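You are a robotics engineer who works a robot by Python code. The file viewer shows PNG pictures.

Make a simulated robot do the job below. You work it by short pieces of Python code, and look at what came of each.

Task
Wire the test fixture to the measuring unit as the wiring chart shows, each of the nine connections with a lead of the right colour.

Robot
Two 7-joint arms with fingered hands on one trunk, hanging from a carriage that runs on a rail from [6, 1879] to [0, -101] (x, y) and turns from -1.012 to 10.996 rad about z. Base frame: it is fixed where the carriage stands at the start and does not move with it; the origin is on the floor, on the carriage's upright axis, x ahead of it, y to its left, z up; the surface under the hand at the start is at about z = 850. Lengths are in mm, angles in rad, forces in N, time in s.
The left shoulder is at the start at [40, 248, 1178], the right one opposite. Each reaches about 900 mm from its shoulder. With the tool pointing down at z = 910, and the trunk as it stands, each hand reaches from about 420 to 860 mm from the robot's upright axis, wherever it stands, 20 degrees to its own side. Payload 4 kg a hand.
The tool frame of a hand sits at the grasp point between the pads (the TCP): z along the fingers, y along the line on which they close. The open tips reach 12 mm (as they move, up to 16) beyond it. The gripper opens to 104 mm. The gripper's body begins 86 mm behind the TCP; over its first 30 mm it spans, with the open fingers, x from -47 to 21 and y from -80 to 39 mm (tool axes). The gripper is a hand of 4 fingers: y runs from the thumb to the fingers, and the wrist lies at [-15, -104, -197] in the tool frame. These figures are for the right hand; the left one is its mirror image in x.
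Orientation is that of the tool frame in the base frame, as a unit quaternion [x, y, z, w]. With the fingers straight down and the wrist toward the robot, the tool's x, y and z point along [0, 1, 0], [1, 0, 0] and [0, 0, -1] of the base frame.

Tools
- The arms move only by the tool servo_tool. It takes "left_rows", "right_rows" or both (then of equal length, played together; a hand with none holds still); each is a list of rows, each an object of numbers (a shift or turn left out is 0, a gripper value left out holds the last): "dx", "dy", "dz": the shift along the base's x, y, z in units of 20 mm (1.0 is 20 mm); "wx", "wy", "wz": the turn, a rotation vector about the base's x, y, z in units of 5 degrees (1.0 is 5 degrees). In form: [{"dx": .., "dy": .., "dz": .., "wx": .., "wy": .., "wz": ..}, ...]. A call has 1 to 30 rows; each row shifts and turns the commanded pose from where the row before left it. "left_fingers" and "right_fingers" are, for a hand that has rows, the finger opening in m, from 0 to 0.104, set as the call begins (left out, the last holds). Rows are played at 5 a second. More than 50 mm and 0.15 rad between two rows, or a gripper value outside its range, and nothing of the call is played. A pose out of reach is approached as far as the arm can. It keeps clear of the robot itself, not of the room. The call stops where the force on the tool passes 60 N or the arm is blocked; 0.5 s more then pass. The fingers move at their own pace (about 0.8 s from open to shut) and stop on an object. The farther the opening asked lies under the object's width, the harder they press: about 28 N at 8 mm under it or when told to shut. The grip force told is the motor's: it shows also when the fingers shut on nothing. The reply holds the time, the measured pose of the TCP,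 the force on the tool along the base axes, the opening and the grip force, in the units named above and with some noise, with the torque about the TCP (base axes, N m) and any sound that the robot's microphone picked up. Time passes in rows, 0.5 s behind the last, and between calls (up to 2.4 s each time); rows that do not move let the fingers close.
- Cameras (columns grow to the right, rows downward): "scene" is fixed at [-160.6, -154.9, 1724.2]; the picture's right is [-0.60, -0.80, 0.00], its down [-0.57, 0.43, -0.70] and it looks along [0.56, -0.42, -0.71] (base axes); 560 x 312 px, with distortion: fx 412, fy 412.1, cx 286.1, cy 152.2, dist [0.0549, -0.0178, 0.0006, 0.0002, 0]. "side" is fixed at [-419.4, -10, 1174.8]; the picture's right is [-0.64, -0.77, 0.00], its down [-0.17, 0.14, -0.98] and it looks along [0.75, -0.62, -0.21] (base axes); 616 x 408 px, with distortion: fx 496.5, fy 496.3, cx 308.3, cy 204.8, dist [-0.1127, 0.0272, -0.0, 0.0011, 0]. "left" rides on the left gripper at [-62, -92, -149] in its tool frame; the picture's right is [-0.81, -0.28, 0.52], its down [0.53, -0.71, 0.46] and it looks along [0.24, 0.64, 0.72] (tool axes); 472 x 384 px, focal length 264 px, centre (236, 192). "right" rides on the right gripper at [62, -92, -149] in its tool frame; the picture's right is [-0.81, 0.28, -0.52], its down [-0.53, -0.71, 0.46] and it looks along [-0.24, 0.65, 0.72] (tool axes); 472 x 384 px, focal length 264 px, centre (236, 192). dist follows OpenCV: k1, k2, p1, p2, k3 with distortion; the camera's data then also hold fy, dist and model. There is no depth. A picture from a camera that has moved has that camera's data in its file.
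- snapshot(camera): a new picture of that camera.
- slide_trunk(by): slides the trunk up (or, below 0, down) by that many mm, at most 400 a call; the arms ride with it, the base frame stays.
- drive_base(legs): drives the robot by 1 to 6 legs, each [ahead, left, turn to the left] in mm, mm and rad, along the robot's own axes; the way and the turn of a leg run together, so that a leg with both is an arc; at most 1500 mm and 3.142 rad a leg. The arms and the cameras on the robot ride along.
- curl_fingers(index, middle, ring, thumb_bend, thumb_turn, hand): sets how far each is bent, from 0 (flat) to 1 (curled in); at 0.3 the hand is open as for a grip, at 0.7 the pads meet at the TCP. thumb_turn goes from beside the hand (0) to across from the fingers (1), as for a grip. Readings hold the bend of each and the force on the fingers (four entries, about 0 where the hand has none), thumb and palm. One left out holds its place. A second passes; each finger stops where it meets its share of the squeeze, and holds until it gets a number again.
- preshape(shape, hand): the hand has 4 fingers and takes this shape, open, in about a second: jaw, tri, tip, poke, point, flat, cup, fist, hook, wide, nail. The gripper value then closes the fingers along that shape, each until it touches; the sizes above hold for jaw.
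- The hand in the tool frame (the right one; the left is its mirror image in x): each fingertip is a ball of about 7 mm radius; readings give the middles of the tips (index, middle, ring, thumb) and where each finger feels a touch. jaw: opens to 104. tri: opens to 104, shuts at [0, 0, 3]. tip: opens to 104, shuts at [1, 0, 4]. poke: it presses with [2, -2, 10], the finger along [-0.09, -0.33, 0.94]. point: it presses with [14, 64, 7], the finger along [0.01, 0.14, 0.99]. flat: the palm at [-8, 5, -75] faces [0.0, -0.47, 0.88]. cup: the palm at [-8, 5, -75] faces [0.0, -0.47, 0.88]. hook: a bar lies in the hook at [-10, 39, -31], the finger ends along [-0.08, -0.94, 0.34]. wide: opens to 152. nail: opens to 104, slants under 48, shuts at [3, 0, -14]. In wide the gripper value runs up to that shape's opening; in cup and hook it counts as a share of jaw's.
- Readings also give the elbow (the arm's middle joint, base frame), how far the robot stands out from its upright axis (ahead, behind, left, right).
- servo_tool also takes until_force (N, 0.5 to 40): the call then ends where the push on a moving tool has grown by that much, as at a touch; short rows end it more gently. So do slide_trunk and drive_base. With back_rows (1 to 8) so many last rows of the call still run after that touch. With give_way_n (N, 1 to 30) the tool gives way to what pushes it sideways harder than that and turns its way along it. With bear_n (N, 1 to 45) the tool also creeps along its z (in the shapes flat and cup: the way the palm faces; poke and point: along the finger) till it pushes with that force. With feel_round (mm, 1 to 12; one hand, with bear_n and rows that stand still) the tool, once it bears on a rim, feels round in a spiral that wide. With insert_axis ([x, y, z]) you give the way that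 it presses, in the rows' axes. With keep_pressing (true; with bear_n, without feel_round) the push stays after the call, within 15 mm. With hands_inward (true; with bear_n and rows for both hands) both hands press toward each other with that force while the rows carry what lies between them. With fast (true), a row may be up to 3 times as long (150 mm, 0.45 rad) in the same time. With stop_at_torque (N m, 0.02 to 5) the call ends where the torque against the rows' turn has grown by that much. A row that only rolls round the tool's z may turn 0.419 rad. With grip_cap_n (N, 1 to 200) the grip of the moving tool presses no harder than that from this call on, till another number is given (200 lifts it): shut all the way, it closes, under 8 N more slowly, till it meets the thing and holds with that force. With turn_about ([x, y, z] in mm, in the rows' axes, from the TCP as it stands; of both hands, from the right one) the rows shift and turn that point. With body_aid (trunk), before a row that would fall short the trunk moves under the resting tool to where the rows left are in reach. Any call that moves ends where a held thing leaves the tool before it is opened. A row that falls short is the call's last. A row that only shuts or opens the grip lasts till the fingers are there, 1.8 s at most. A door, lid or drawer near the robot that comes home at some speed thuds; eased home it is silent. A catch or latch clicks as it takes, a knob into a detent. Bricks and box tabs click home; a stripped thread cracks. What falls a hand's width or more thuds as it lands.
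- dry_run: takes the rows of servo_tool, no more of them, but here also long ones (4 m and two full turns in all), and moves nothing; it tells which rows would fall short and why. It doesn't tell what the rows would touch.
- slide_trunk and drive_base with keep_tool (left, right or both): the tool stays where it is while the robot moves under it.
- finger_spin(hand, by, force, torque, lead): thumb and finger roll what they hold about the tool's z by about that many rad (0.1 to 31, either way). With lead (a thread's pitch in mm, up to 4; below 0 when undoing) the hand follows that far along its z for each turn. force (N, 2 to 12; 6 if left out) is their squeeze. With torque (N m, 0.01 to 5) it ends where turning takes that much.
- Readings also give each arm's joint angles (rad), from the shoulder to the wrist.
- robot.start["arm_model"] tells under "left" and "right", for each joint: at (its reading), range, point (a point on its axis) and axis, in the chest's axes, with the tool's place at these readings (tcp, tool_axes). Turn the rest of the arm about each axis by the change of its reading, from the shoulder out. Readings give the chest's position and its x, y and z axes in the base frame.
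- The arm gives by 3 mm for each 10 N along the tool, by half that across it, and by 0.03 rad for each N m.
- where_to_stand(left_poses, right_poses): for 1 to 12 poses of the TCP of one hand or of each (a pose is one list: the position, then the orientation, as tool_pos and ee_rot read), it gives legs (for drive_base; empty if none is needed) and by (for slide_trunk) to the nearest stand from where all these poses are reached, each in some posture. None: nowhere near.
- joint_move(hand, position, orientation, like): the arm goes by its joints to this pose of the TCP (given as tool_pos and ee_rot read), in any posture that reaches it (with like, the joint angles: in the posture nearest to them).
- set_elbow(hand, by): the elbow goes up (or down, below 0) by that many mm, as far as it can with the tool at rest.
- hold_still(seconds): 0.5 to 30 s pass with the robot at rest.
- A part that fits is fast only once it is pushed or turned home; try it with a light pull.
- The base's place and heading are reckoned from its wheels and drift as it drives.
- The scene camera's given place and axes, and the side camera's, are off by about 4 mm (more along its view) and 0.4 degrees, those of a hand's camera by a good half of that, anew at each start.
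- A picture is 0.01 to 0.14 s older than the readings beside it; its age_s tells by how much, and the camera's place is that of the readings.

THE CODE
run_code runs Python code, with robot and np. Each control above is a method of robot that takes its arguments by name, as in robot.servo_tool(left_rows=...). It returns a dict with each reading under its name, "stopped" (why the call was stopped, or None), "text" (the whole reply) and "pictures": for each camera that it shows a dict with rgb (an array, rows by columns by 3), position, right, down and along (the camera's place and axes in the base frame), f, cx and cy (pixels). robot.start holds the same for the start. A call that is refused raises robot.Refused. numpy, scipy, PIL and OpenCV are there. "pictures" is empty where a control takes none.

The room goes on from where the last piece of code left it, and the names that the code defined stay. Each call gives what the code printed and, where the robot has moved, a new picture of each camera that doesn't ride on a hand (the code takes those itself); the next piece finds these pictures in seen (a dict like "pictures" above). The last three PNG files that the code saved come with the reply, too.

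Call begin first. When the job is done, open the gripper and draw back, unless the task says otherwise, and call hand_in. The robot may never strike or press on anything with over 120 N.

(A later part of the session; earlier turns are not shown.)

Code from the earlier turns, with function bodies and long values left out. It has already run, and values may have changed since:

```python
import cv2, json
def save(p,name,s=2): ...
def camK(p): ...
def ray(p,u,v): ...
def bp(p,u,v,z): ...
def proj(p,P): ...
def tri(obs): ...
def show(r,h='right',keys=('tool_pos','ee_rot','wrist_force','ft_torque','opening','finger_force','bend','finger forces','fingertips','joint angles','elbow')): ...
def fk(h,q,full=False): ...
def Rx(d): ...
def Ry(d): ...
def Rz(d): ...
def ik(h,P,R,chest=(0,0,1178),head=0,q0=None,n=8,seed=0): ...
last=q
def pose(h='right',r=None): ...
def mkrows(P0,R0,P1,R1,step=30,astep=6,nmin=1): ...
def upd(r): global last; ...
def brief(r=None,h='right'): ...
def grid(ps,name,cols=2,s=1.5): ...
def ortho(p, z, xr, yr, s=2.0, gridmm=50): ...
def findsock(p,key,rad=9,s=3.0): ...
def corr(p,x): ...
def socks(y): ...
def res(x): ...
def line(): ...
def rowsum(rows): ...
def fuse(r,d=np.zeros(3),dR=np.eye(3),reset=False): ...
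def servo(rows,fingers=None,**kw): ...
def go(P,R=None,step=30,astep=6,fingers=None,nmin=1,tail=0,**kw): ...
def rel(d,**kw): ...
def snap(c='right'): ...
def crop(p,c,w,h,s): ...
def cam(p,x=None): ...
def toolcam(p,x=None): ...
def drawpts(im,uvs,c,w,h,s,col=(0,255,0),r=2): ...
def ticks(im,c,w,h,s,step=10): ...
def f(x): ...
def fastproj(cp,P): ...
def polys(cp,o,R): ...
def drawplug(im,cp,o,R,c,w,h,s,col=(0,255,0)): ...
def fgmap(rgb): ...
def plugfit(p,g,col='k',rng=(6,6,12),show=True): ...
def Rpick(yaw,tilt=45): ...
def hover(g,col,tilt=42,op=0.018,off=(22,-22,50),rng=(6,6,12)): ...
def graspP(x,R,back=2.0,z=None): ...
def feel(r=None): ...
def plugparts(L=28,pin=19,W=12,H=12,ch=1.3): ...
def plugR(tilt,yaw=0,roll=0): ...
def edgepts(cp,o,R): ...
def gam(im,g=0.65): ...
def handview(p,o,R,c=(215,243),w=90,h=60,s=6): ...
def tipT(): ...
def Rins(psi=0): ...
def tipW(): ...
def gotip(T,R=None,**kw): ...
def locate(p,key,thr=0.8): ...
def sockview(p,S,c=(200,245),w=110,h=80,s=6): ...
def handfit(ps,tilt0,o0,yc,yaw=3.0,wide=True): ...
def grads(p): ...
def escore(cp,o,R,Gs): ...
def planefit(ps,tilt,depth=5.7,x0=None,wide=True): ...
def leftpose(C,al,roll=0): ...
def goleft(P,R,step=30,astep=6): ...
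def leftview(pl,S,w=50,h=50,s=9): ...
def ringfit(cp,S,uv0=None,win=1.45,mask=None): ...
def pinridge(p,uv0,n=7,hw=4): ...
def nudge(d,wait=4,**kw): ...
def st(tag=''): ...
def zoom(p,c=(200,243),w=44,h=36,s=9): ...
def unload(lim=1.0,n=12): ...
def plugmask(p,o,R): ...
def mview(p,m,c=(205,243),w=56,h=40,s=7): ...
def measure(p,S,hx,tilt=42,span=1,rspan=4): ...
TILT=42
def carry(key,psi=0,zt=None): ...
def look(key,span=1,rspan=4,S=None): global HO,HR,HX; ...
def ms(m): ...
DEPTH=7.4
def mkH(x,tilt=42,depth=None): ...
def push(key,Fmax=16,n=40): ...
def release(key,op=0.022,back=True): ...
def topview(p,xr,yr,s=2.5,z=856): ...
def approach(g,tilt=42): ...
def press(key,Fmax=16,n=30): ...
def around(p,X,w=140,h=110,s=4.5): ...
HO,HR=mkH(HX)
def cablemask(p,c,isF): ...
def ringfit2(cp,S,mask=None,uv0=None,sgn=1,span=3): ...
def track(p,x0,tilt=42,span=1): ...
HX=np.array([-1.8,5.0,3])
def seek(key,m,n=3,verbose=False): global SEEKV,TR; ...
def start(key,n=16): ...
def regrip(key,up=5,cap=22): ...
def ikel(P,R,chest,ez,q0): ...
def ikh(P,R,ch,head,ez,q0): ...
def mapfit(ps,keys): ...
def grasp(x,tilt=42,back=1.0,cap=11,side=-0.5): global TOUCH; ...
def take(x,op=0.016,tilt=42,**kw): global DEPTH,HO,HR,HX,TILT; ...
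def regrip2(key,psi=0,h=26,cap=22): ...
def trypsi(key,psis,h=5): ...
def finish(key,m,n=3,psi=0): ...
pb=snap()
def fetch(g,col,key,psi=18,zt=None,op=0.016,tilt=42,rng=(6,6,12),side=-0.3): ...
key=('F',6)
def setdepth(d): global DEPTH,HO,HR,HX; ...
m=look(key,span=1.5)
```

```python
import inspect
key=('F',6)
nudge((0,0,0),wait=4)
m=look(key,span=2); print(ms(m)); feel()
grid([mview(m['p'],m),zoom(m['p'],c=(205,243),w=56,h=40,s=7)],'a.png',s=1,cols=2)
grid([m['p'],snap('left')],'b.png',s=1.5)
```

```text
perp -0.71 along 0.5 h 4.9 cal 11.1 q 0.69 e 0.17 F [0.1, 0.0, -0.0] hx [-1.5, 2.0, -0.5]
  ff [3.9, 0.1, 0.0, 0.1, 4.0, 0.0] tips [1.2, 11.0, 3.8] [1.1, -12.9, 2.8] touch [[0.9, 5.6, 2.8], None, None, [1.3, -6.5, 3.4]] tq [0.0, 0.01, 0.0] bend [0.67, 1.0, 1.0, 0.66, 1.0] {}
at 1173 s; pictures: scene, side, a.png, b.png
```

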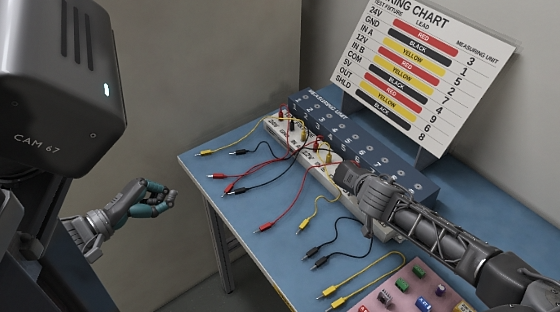

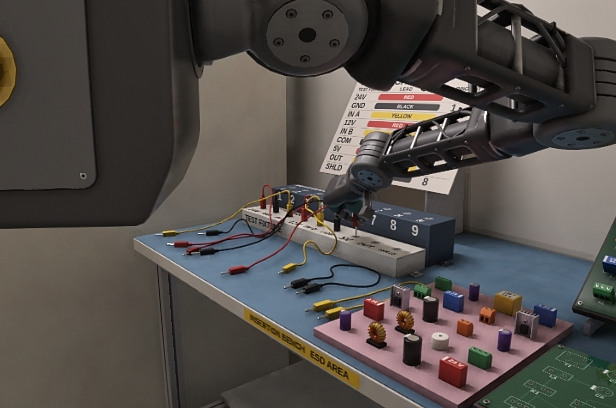

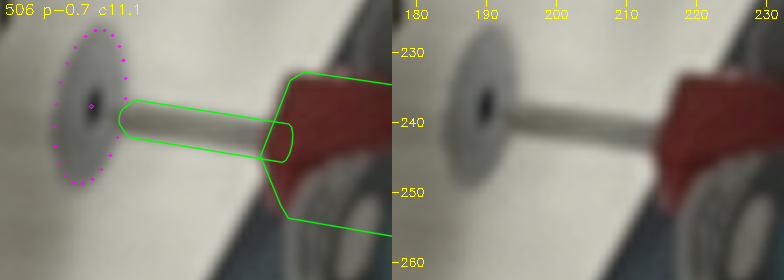

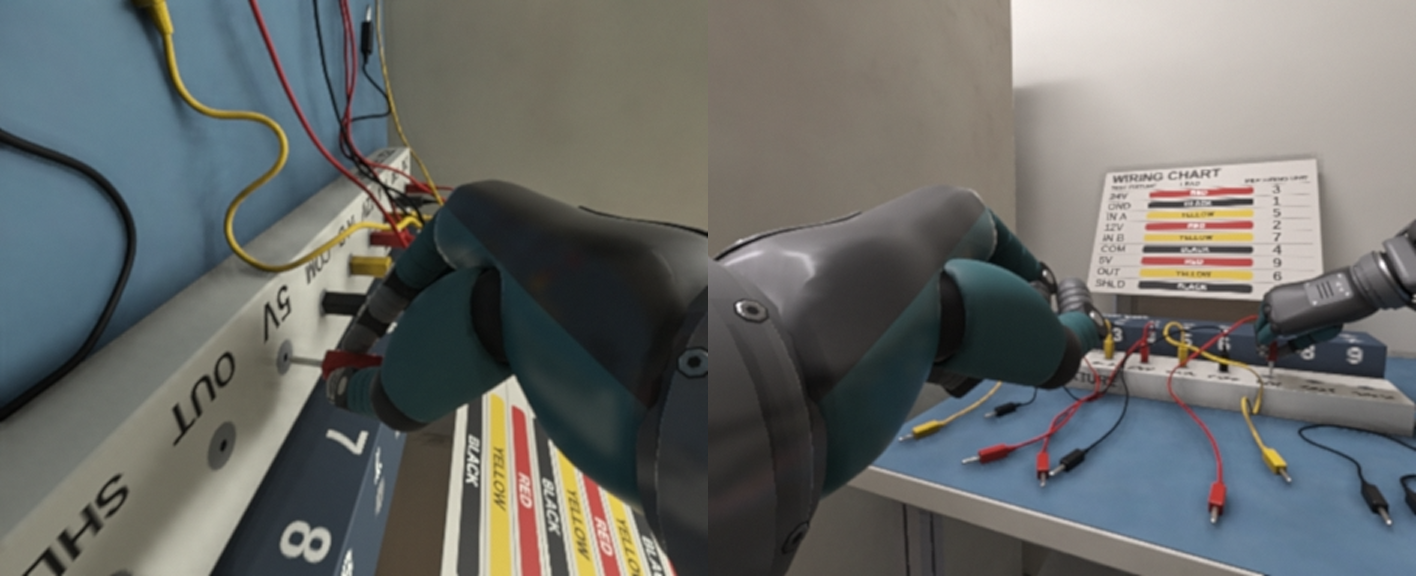

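```python
CAL=3.8
nudge(2.0*m['a'],wait=4); m=look(key); print(ms(m))
ok=finish(key,m,n=2)
```

```text
perp -0.49 along 2.0 h 5.1 cal 12.9 q 0.70 e 0.17 F [-0.2, 0.1, -0.2] hx [-1.5, 2.0, -0.4]
IN after 1 pecks []
-0.3/12/-0.1 -0.5/10/-0.4 0.5/8/-0.1 0.3/6/-0.2 0.3/5/0.1 0.4/3/-0.1 -0.3/2/0.2 0.4/2/0.0 0.1/1/-0.3 0.0/2/-0.5 0.2/1/0.2 0.3/1/0.3 0.1/-5/0.3
start 0:0.4 0:1.0 3:2.3 2:2.8 3:3.5 4:3.5 6:2.7 7:2.5 8:2.8 8:4.1 9:5.0 9:5.4
unloaded F [0.84, -0.1, -0.38] gf 5.1 [1.1, 11.0, 4.3] [0.7, -11.8, 2.5] [279.3, -711.5, 913.0]
regrip F [0.63, -0.08, 0.01] gf 22.2 [0.9, 10.8, 3.9] [0.2, -11.2, 2.0] [279.6, -714.0, 919.1]
press 1:1.5 2:3.9 2:5.5 2:6.8 1:7.3 2:8.7 2:9.8 2:10.2 5:8.2 6:8.5 6:10.6 7:12.0 7:15.0 7:15.4 7:16.8
end F [-1.75, 0.63, 16.8] gf 22.2 [0.9, 10.8, 3.9] [-1.7, -10.3, 1.9] [280.2, -715.1, 911.9]
ok True
at 1221 s; pictures: scene, side, a.png
```

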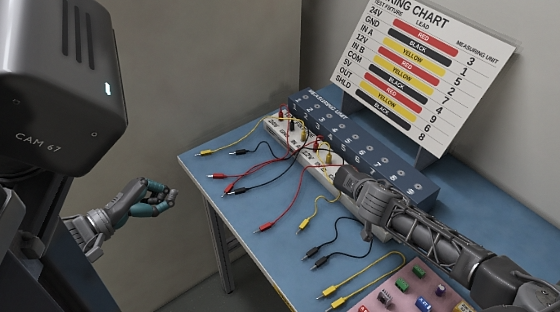

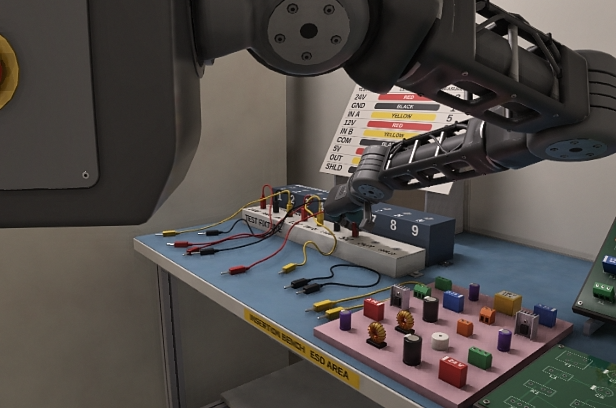

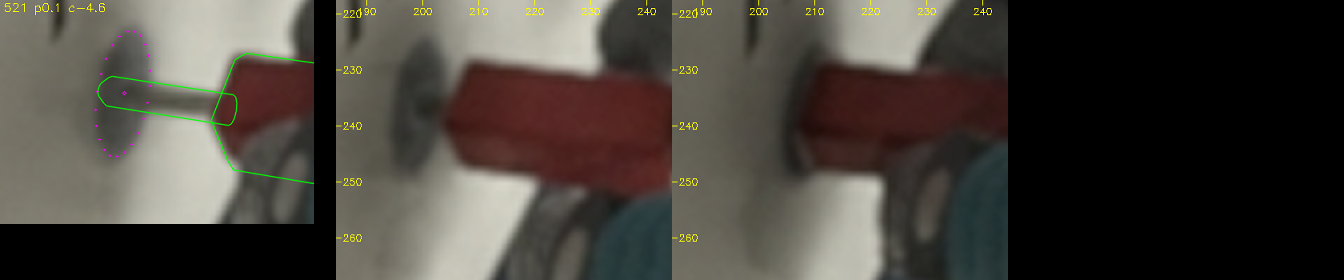

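```python
V=release(key); CAL=2.6
p=snap(); grid([V[0],p,snap('left')],'a.png',s=1.2); brief()
```

```text
unloaded F [2.25, -2.45, 1.35] gf 22.0 [0.9, 10.8, 3.9] [1.1, -9.7, 2.2] [279.2, -715.1, 913.8]
back F None gf 0.1 [-0.7, 17.7, 3.7] [-0.2, -19.7, 3.1] [260.6, -662.9, 992.3]
right P [ 260.6 -662.9  992.3] z-axis [ 0.25 -0.7  -0.67] F [0.2, 0.0, 0.1] op 23.8 gf 0.1 elb [-229.4, -561.6, 1205.4] q [ 0.74  1.42 -1.04  2.09  0.45 -0.6   0.01] stop None
at 1234 s; pictures: scene, side, a.png
```

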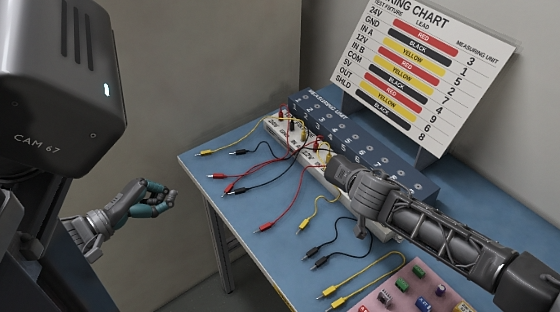

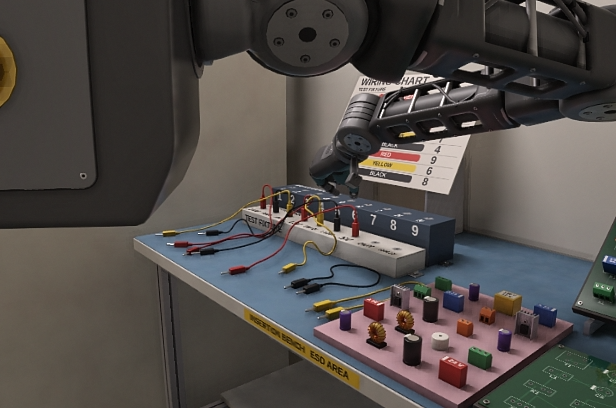

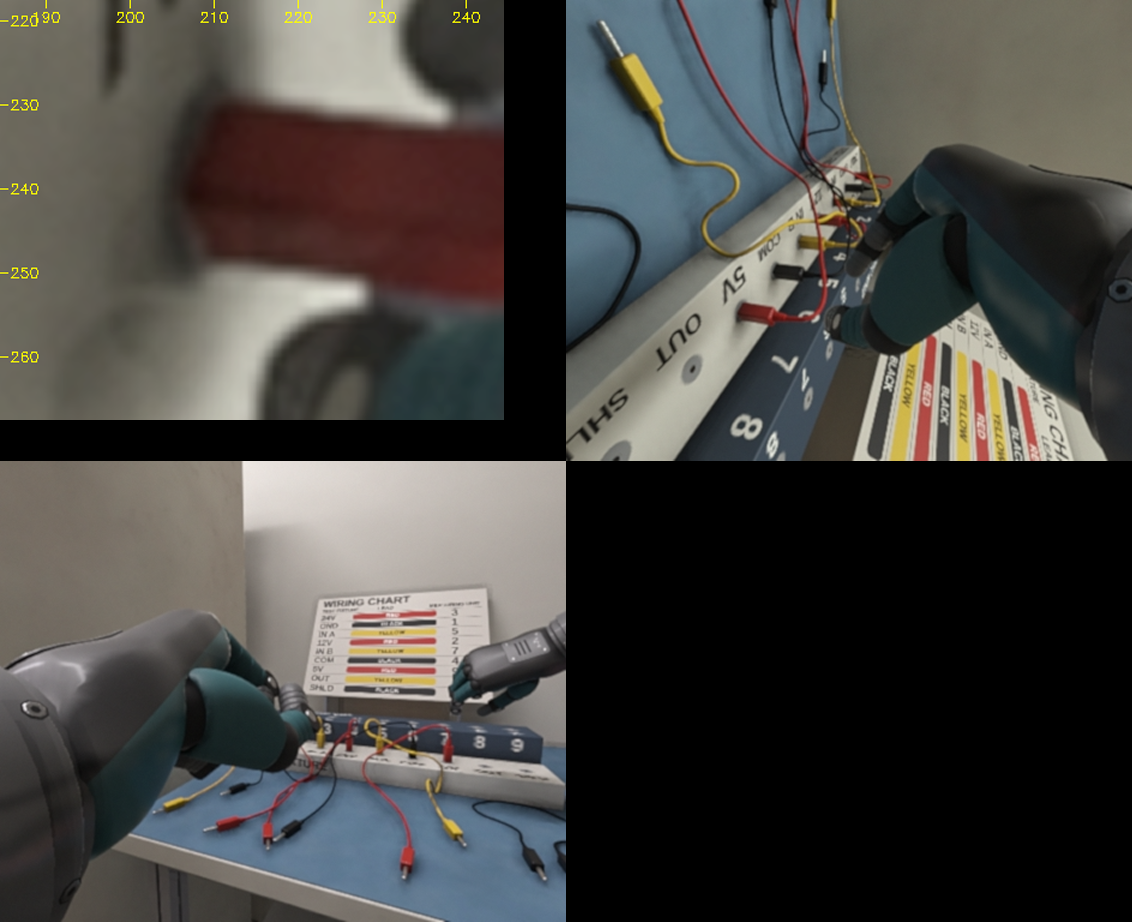

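```python
import time; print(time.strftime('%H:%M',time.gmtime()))
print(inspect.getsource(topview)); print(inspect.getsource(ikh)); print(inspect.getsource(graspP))
go((230,-580,1010),Rpick(0,0)); go((150,-520,1010),Rpick(0,32),fingers=0.016,tail=3); brief()
p=snap(); grid([p],'a.png',s=2); save(topview(p,(0,320),(-700,-400),3),'b.png')
```

```text
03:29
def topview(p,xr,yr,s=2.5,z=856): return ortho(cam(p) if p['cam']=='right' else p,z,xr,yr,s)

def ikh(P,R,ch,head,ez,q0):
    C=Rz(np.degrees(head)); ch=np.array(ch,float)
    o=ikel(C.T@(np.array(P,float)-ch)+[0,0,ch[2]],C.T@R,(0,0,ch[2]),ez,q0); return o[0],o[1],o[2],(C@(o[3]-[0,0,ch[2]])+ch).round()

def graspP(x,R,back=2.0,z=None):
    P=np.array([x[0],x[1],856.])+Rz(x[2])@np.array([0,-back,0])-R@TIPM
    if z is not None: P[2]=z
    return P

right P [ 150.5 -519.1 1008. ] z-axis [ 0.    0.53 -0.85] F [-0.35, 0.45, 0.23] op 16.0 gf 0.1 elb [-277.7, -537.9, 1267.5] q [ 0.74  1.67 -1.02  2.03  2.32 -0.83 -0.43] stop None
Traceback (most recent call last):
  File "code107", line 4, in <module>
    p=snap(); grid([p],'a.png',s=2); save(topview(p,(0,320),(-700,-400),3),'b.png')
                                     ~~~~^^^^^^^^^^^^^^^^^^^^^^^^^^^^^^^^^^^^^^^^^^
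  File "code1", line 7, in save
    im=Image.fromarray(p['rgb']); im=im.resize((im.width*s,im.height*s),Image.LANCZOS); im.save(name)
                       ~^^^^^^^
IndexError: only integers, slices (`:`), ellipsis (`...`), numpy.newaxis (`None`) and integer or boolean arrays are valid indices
at 1239 s; pictures: scene, side, a.png
```

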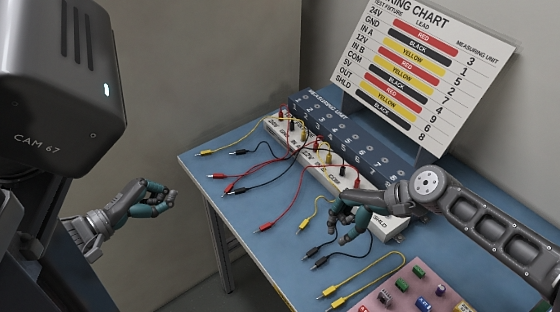

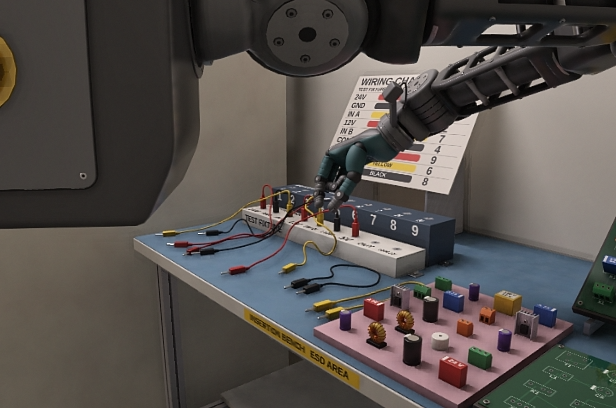

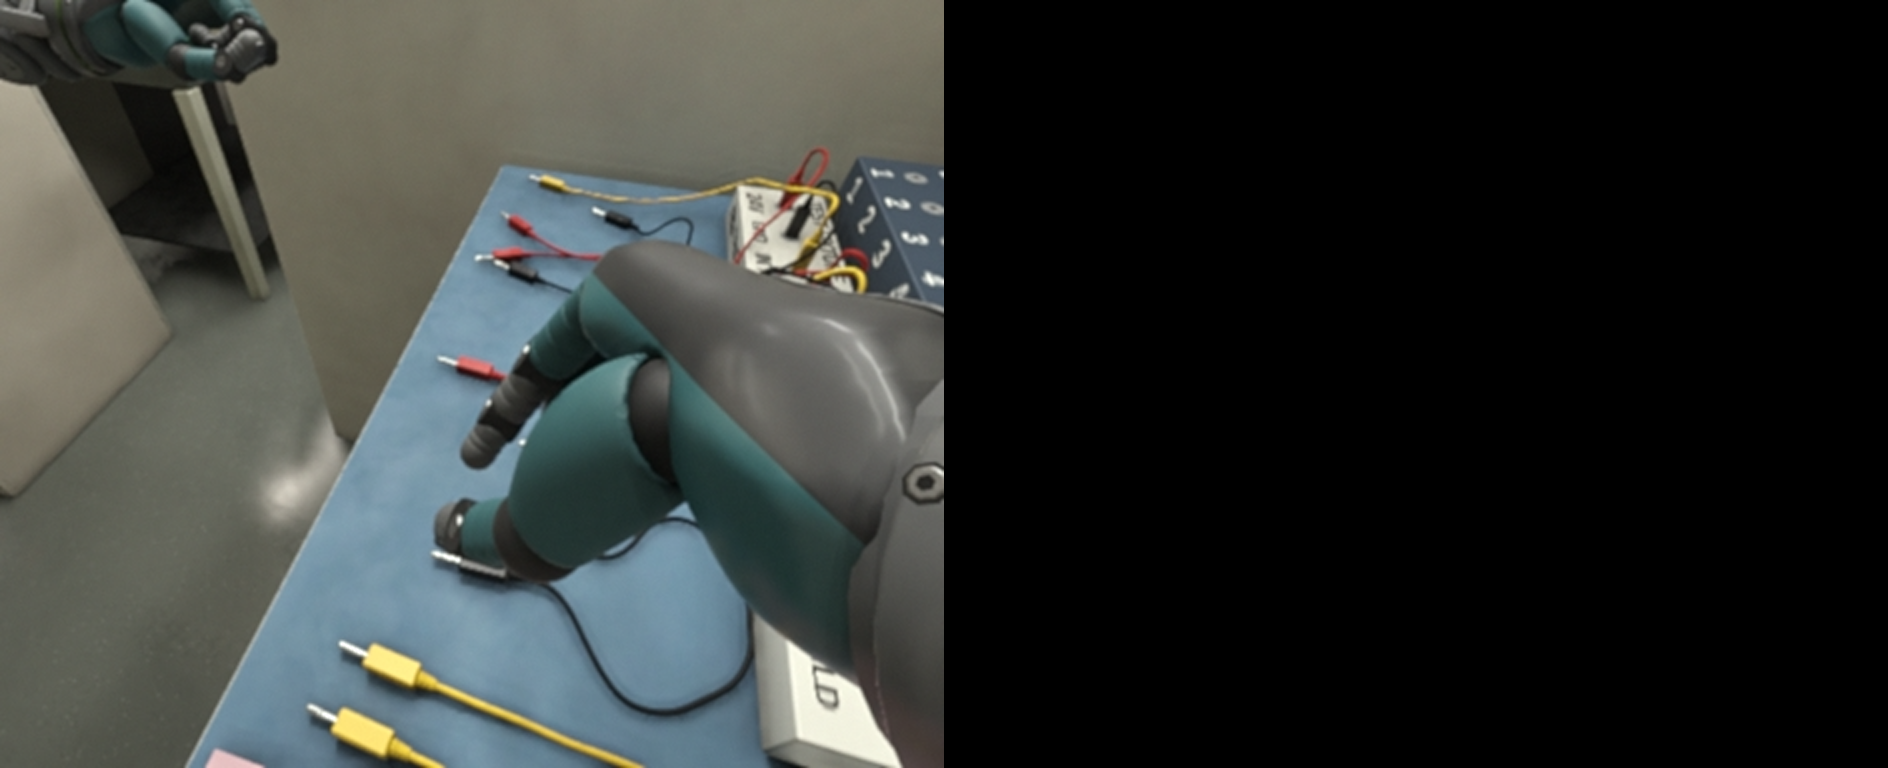

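```python
ps=seen['side']; pc=seen['scene']
grid([zoom(ps,c=(400,310),w=200,h=130,s=5),zoom(pc,c=(390,280),w=160,h=64,s=6)],'a.png',s=1,cols=1)
grid([topview(p,(0,320),(-700,-400),3)],'b.png',s=1,cols=1)
```

```text
at 1239 s; pictures: a.png, b.png
```

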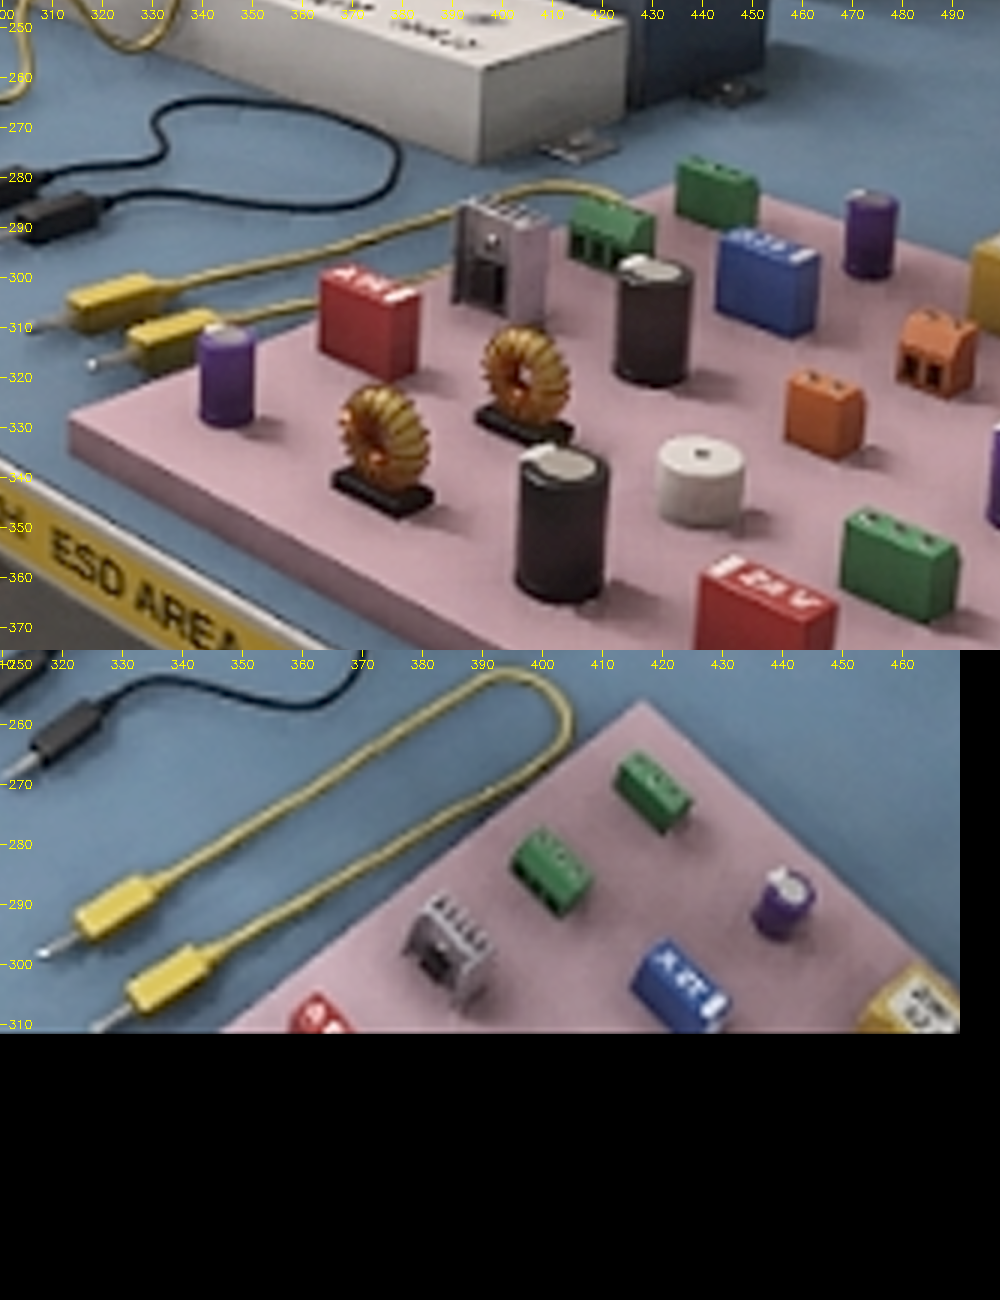

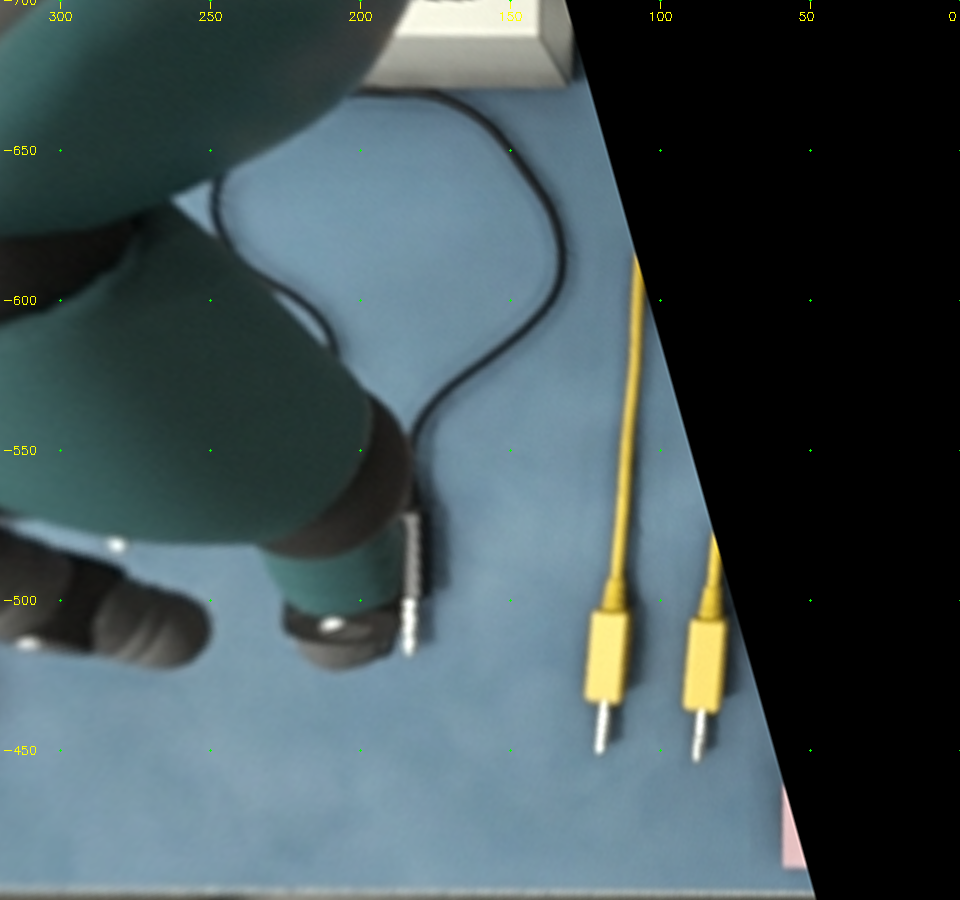

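```python
key=('F',7)
m=fetch((117,-481,-5),'y',key,psi=18,zt=975)
```

```text
right P [ 138.2 -504.4  906.2] z-axis [ 0.05  0.66 -0.75] F [0.53, -0.24, -0.34] op 15.9 gf 0.1 elb [-264.5, -549.7, 1229.7] q [ 0.68  1.57 -1.26  1.9   2.56 -0.7  -0.71] stop None
plug [ 117.22 -483.46   -5.42] 1040
touch [ 118.3 -487.9  862.3] [0.3, -0.2, 1.2] [None, None, None, [-5.6, -19.6, 8.1]]
grip 10.6 4.7 [-0.16, 0.06, 0.1]
  ff [4.1, 0.0, 0.0, 0.0, 4.1, 0.0] tips [0.8, 11.0, 3.7] [1.0, -12.4, 2.8] touch [[0.7, 5.3, 3.5], None, None, [0.9, -5.7, 1.8]] tq [0.02, 0.05, -0.05] bend [0.67, 1.0, 1.0, 0.66, 1.0] {}
  planefit [ 0.28  4.1  -2.11] score 0.654 tip [24.08  1.54 30.16]
DEPTH 6.2999999999999545
right P [ 221.9 -708.9  939.3] z-axis [ 0.21 -0.71 -0.67] F [-0.3, 0.1, -0.26] op 10.4 gf 4.3 elb [-243.8, -556.0, 1205.4] q [ 0.55  1.46 -0.95  1.97  0.46 -0.46 -0.07] stop None
  ff [4.0, 0.1, 0.0, 0.0, 4.0, 0.1] tips [0.8, 11.0, 3.7] [0.4, -11.8, 3.2] touch [[0.7, 6.2, 3.8], None, None, [1.3, -5.9, 2.9]] tq [0.02, 0.03, 0.01] bend [0.67, 1.0, 1.0, 0.66, 1.0] {}
perp 1.56 along 0.2 h 12.4 cal 24.2 q 0.64 e 0.16 F [-0.3, 0.1, -0.3] hx [-1.1, 4.9, -3.1]
at 1259 s; pictures: scene, side, b.png, a.png
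```

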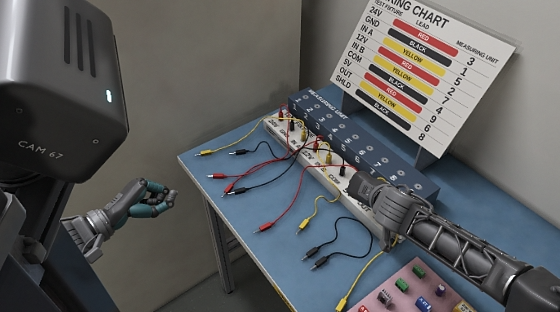

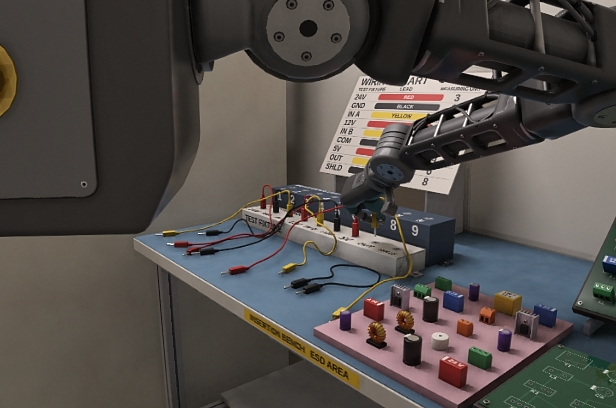

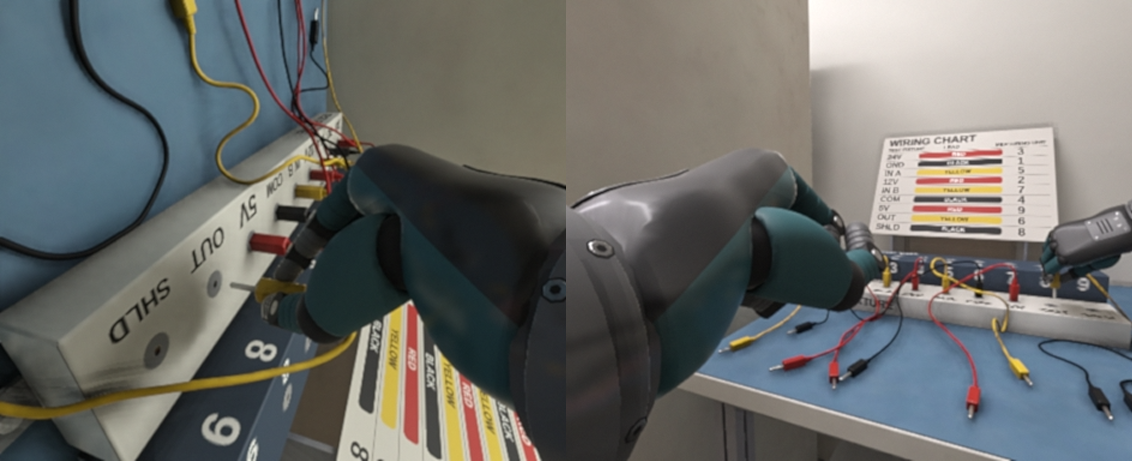

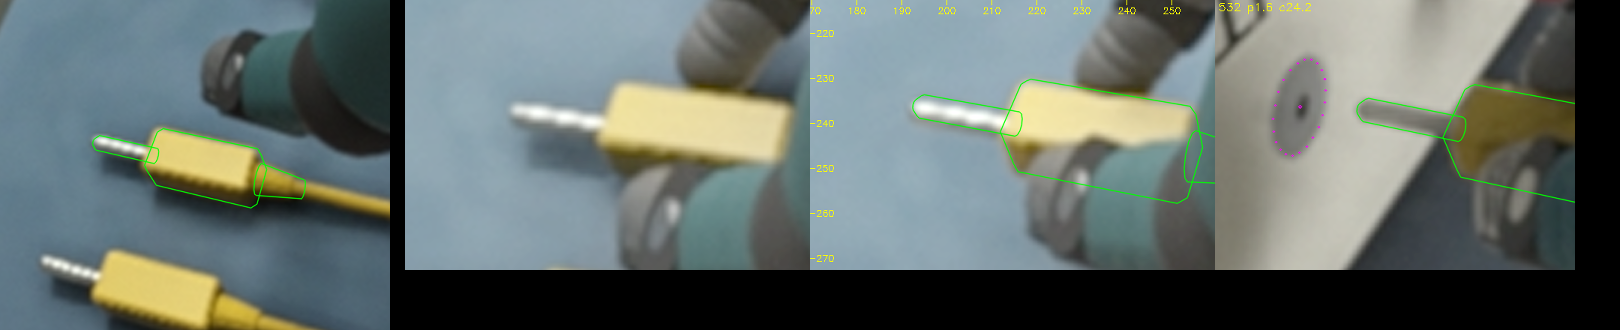

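```python
ok=finish(key,m,n=3)
```

```text
blocked (-0.1, 1.6) [ 221.37 -710.47  922.42]
  blocked (-0.2, 3.2) [ 223.13 -711.12  923.71]
IN after 3 pecks [(-0.1, 1.6), (-0.2, 3.2)]
-0.7/12/0.0 0.4/11/-0.1 -0.2/10/0.1 -0.3/7/0.0 -0.1/5/0.0 -0.2/6/-0.3 -0.1/4/-0.5 -0.0/4/-0.0 0.0/2/0.0 -0.0/2/0.5 -0.1/2/1.7 -0.2/1/1.6 -0.1/1/2.3 -0.1/2/2.3 -0.1/2/2.7 -0.9/13/-0.6 -0.1/11/-0.0 -0.1/7/-0.1 -0.1/6/-0.4 0.1/4/-0.4 -0.0/4/-0.1 -0.1/3/0.7 -0.2/3/1.1 -0.1/3/1.7 -0.2/2/2.2 0.6/13/-0.5 -0.4/11/-0.0 -0.5/11/-0.3 -0.7/9/0.1 0.1/6/-0.4 0.2/6/-0.3 0.3/6/-0.3 0.5/5/-0.1 0.5/3/-0.0 -0.4/3/0.1 0.1/2/0.0 0.1/2/0.1 0.2/-1/-0.1 0.4/-3/-0.1 0.6/-3/0.1 0.5/-4/1.1
start -0:1.4 0:2.0 2:1.6 2:2.2 2:3.4 3:3.8 5:2.6 6:2.8 7:3.3 7:4.1 7:5.0 9:6.0 9:7.1
unloaded F [-0.25, 0.04, 1.43] gf 5.0 [0.9, 10.1, 4.0] [1.0, -12.0, 2.3] [222.8, -710.7, 912.2]
regrip F [-0.25, -0.03, -0.07] gf 22.2 [1.4, 10.8, 4.7] [-0.4, -10.1, 3.1] [225.3, -715.1, 918.1]
press 0:-0.2 -0:1.2 -0:2.9 -1:5.5 -1:7.1 -1:8.1 1:10.4 1:11.3 3:12.9 5:9.6 5:10.4 5:12.0 5:13.9 6:15.4 7:17.3
end F [-1.12, 0.13, 17.26] gf 22.4 [1.4, 10.8, 4.7] [-0.9, -9.8, 2.8] [224.6, -716.3, 911.4]
ok True
at 1341 s; pictures: scene, side, a.png
```

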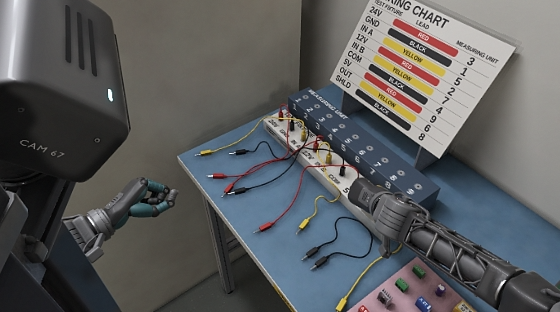

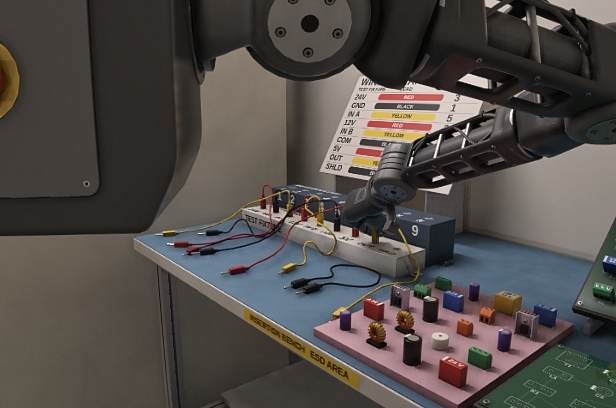

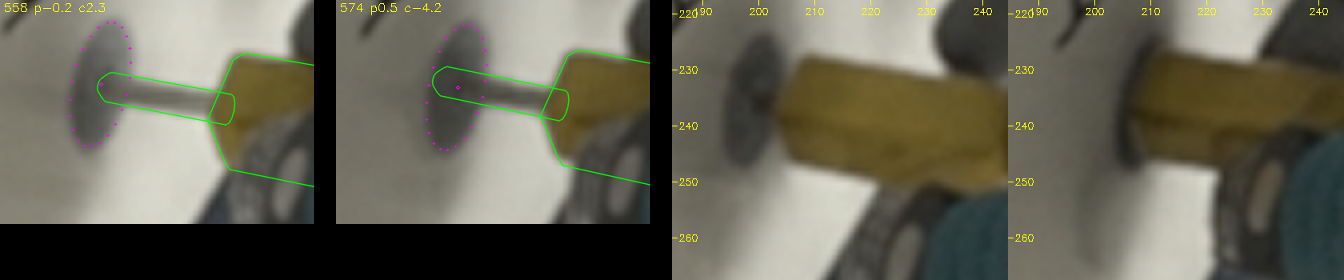

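```python
V=release(key)
p=snap(); grid([V[0],p,snap('left')],'a.png',s=1.2); brief()
```

```text
unloaded F [2.28, -2.44, 0.15] gf 21.9 [1.4, 10.8, 4.7] [1.1, -10.1, 2.8] [221.6, -715.0, 914.9]
back F None gf 0.0 [0.2, 18.7, 3.8] [0.4, -19.1, 2.9] [208.1, -663.3, 991.3]
right P [ 208.1 -663.3  991.3] z-axis [ 0.21 -0.72 -0.67] F [-0.1, -0.2, 0.2] op 22.4 gf 0.0 elb [-265.4, -548.7, 1244.7] q [ 0.52  1.6  -0.87  2.19  0.47 -0.55  0.03] stop None
at 1353 s; pictures: scene, side, a.png
```

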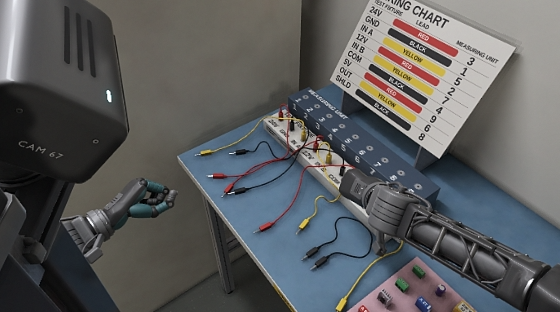

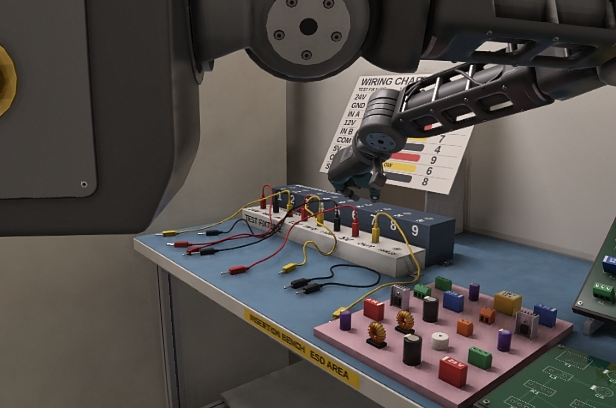

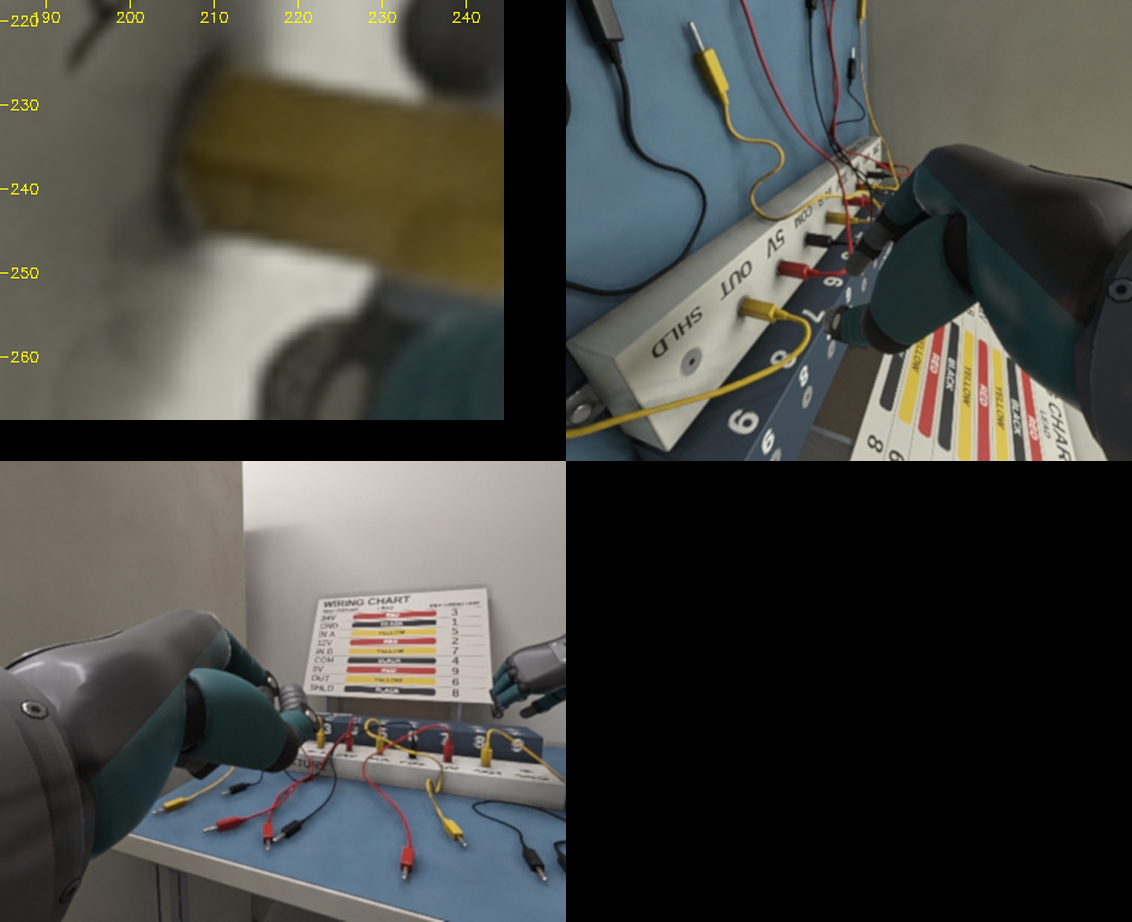

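```python
key=('F',8)
go((215,-600,1000),Rpick(0,0))
m=fetch((216,-513,0),'k',key,psi=15,zt=975)
```

```text
right P [ 240.4 -533.9  904.3] z-axis [-0.    0.67 -0.74] F [-0.11, 0.02, -0.38] op 13.7 gf 0.1 elb [-186.1, -558.3, 1129.5] q [ 0.55  1.16 -0.83  1.58  2.16 -0.98 -0.43] stop None
plug [ 214.65 -516.01    0.77] 657
touch [ 214.9 -519.2  861.3] [0.4, 0.7, 1.9] [None, None, None, [-5.1, -17.2, 11.5]]
grip 5.8 11.5 [0.09, 0.01, 0.02]
  ff [10.6, 0.0, 0.1, 0.0, 10.6, 0.1] tips [0.6, 10.1, 3.9] [0.2, -11.6, 3.7] touch [[0.7, 6.2, 5.1], None, None, [1.1, -5.7, 2.4]] tq [0.0, 0.0, -0.02] bend [0.66, 1.0, 1.0, 0.68, 1.0] {}
  planefit [-1.15  4.65  1.58] score 0.65 tip [24.83 -2.09 30.16]
DEPTH 5.8
right P [ 167.4 -707.7  940.4] z-axis [ 0.21 -0.72 -0.67] F [-0.08, -0.01, 0.03] op 4.9 gf 10.8 elb [-274.0, -540.8, 1251.5] q [ 0.53  1.65 -1.07  2.06  0.03 -0.36  0.48] stop None
  ff [10.5, 0.0, 0.0, 0.0, 10.5, 0.0] tips [0.6, 10.1, 3.9] [0.8, -11.4, 2.9] touch [[1.2, 5.9, 4.4], None, None, [1.0, -5.5, 2.8]] tq [0.02, 0.03, 0.02] bend [0.66, 1.0, 1.0, 0.68, 1.0] {}
perp 1.01 along 1.0 h 13.7 cal 29.9 q 0.65 e 0.18 F [-0.1, -0.0, 0.0] hx [-1.9, 4.2, -0.0]
at 1380 s; pictures: scene, side, b.png, a.png
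```

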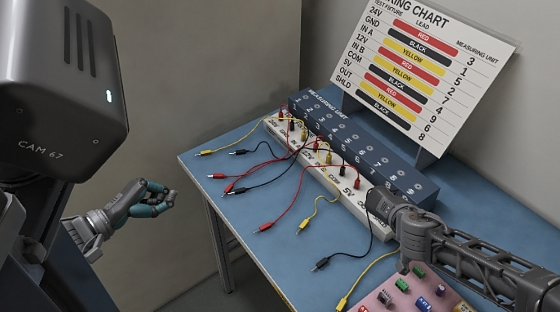

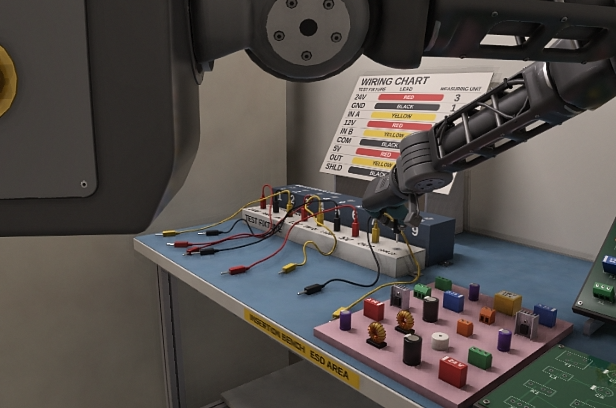

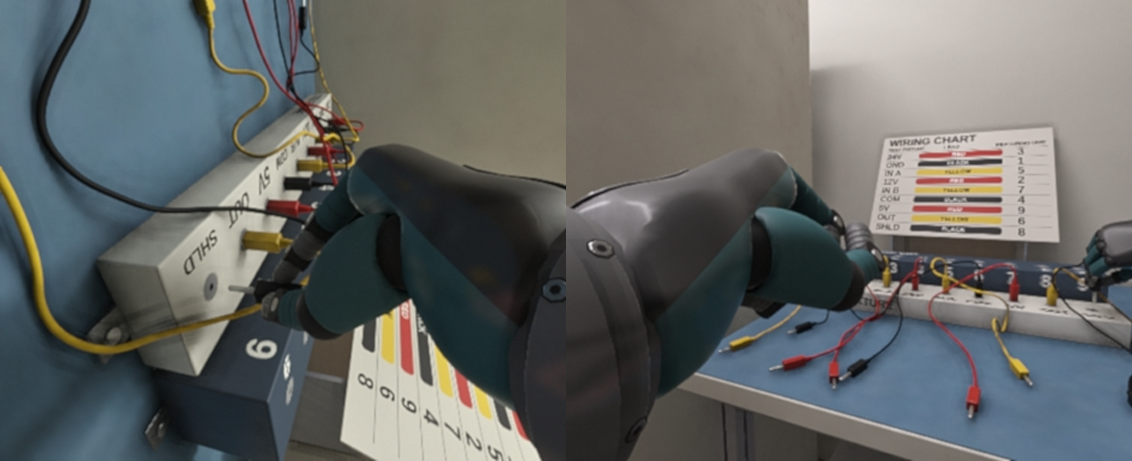

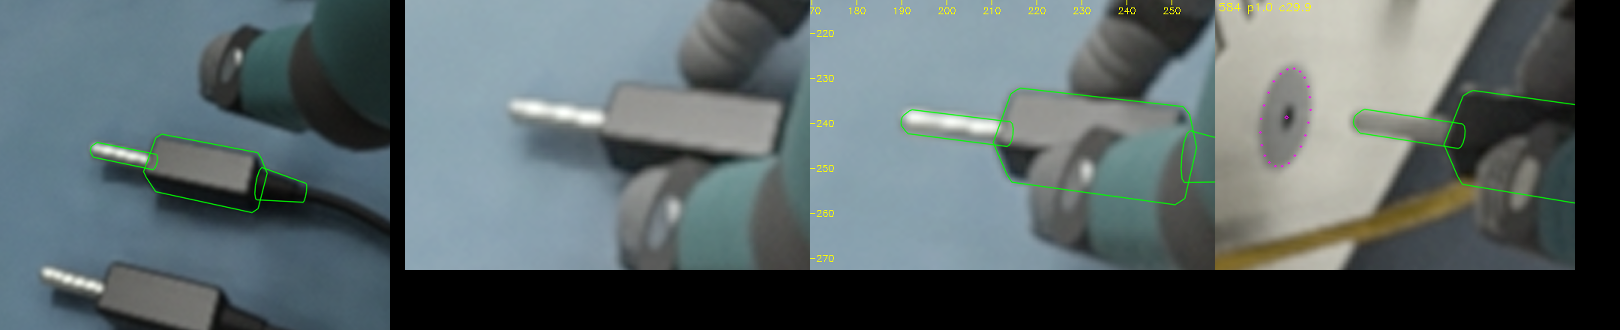

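```python
CAL=2.3
ok=finish(key,m,n=3)
```

```text
IN after 1 pecks []
-0.7/7/-0.2 -0.1/7/0.1 -0.2/8/-0.1 -0.1/7/-0.1 -0.0/5/0.1 -0.1/5/-0.1 0.1/2/0.1 -0.1/2/-0.0 0.1/1/0.6 -0.0/1/0.3 0.2/1/0.9 0.1/-2/0.5 0.2/-2/-0.4 0.3/-5/0.2
start 1:1.4 1:1.5 2:1.9 2:3.2 5:2.9 5:2.5 5:2.5 7:2.3 8:3.3 9:4.2
unloaded F [0.59, -0.05, 1.03] gf 10.8 [0.6, 10.1, 3.9] [0.3, -12.1, 3.1] [166.2, -709.7, 915.0]
regrip F [0.38, 0.05, -0.03] gf 22.3 [0.9, 9.7, 4.6] [0.1, -10.6, 3.4] [167.6, -713.2, 918.5]
pinch skewed None
press 0:1.3 0:3.5 0:5.3 1:6.3 1:7.7 2:8.6 2:9.8 3:11.6 2:12.8 4:13.7 4:13.9 6:14.2 6:14.7
end F [-0.7, 0.56, 14.73] gf 21.5 [0.9, 9.7, 4.6] [-5.4, -9.2, 1.6] [167.3, -710.9, 912.1]
ok True
at 1422 s; pictures: scene, side, a.png
```

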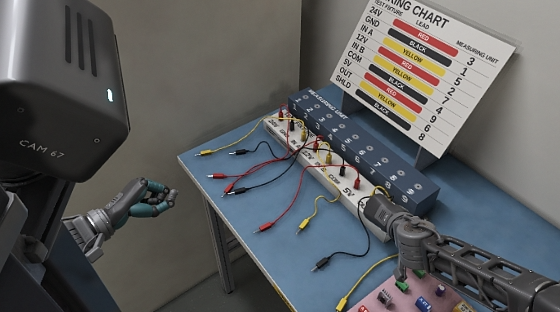

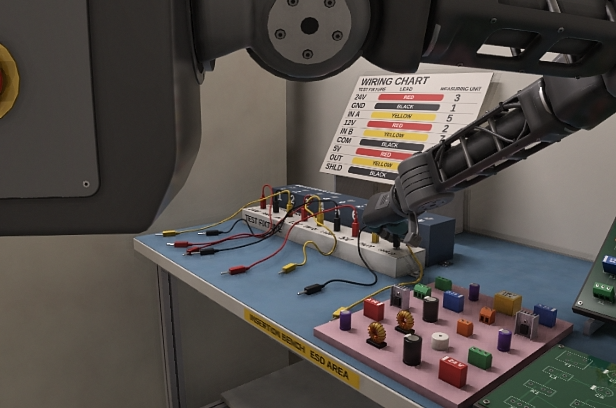

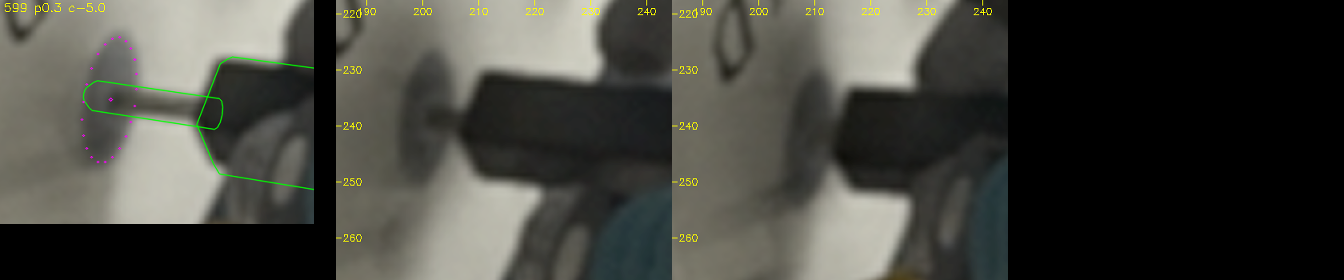

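```python
V=[regrip2(key,psi=15,h=24)]
V.append(press(key)); grid(V,'a.png',s=1,cols=2)
```

```text
unloaded F [2.1, -1.77, 1.63] gf 22.0 [0.6, 10.5, 4.7] [-3.3, -10.0, 1.9] [168.1, -709.7, 913.6]
ring perp 3.0 0.08
regrip F [-0.45, -0.18, 0.05] gf 21.8 [0.1, 9.0, 4.4] [-1.1, -11.5, 2.7] [167.6, -709.0, 909.9]
low
press 0:-0.0 1:1.6 1:4.1 2:6.7 2:8.1 2:9.5 2:12.1 3:12.4 4:12.9 5:14.2 5:14.8 9:12.4
end F [0.06, 0.07, 12.38] gf 22.0 [0.1, 9.0, 4.4] [-5.2, -10.7, 2.1] [168.2, -707.2, 900.6]
at 1442 s; pictures: scene, side, a.png
```

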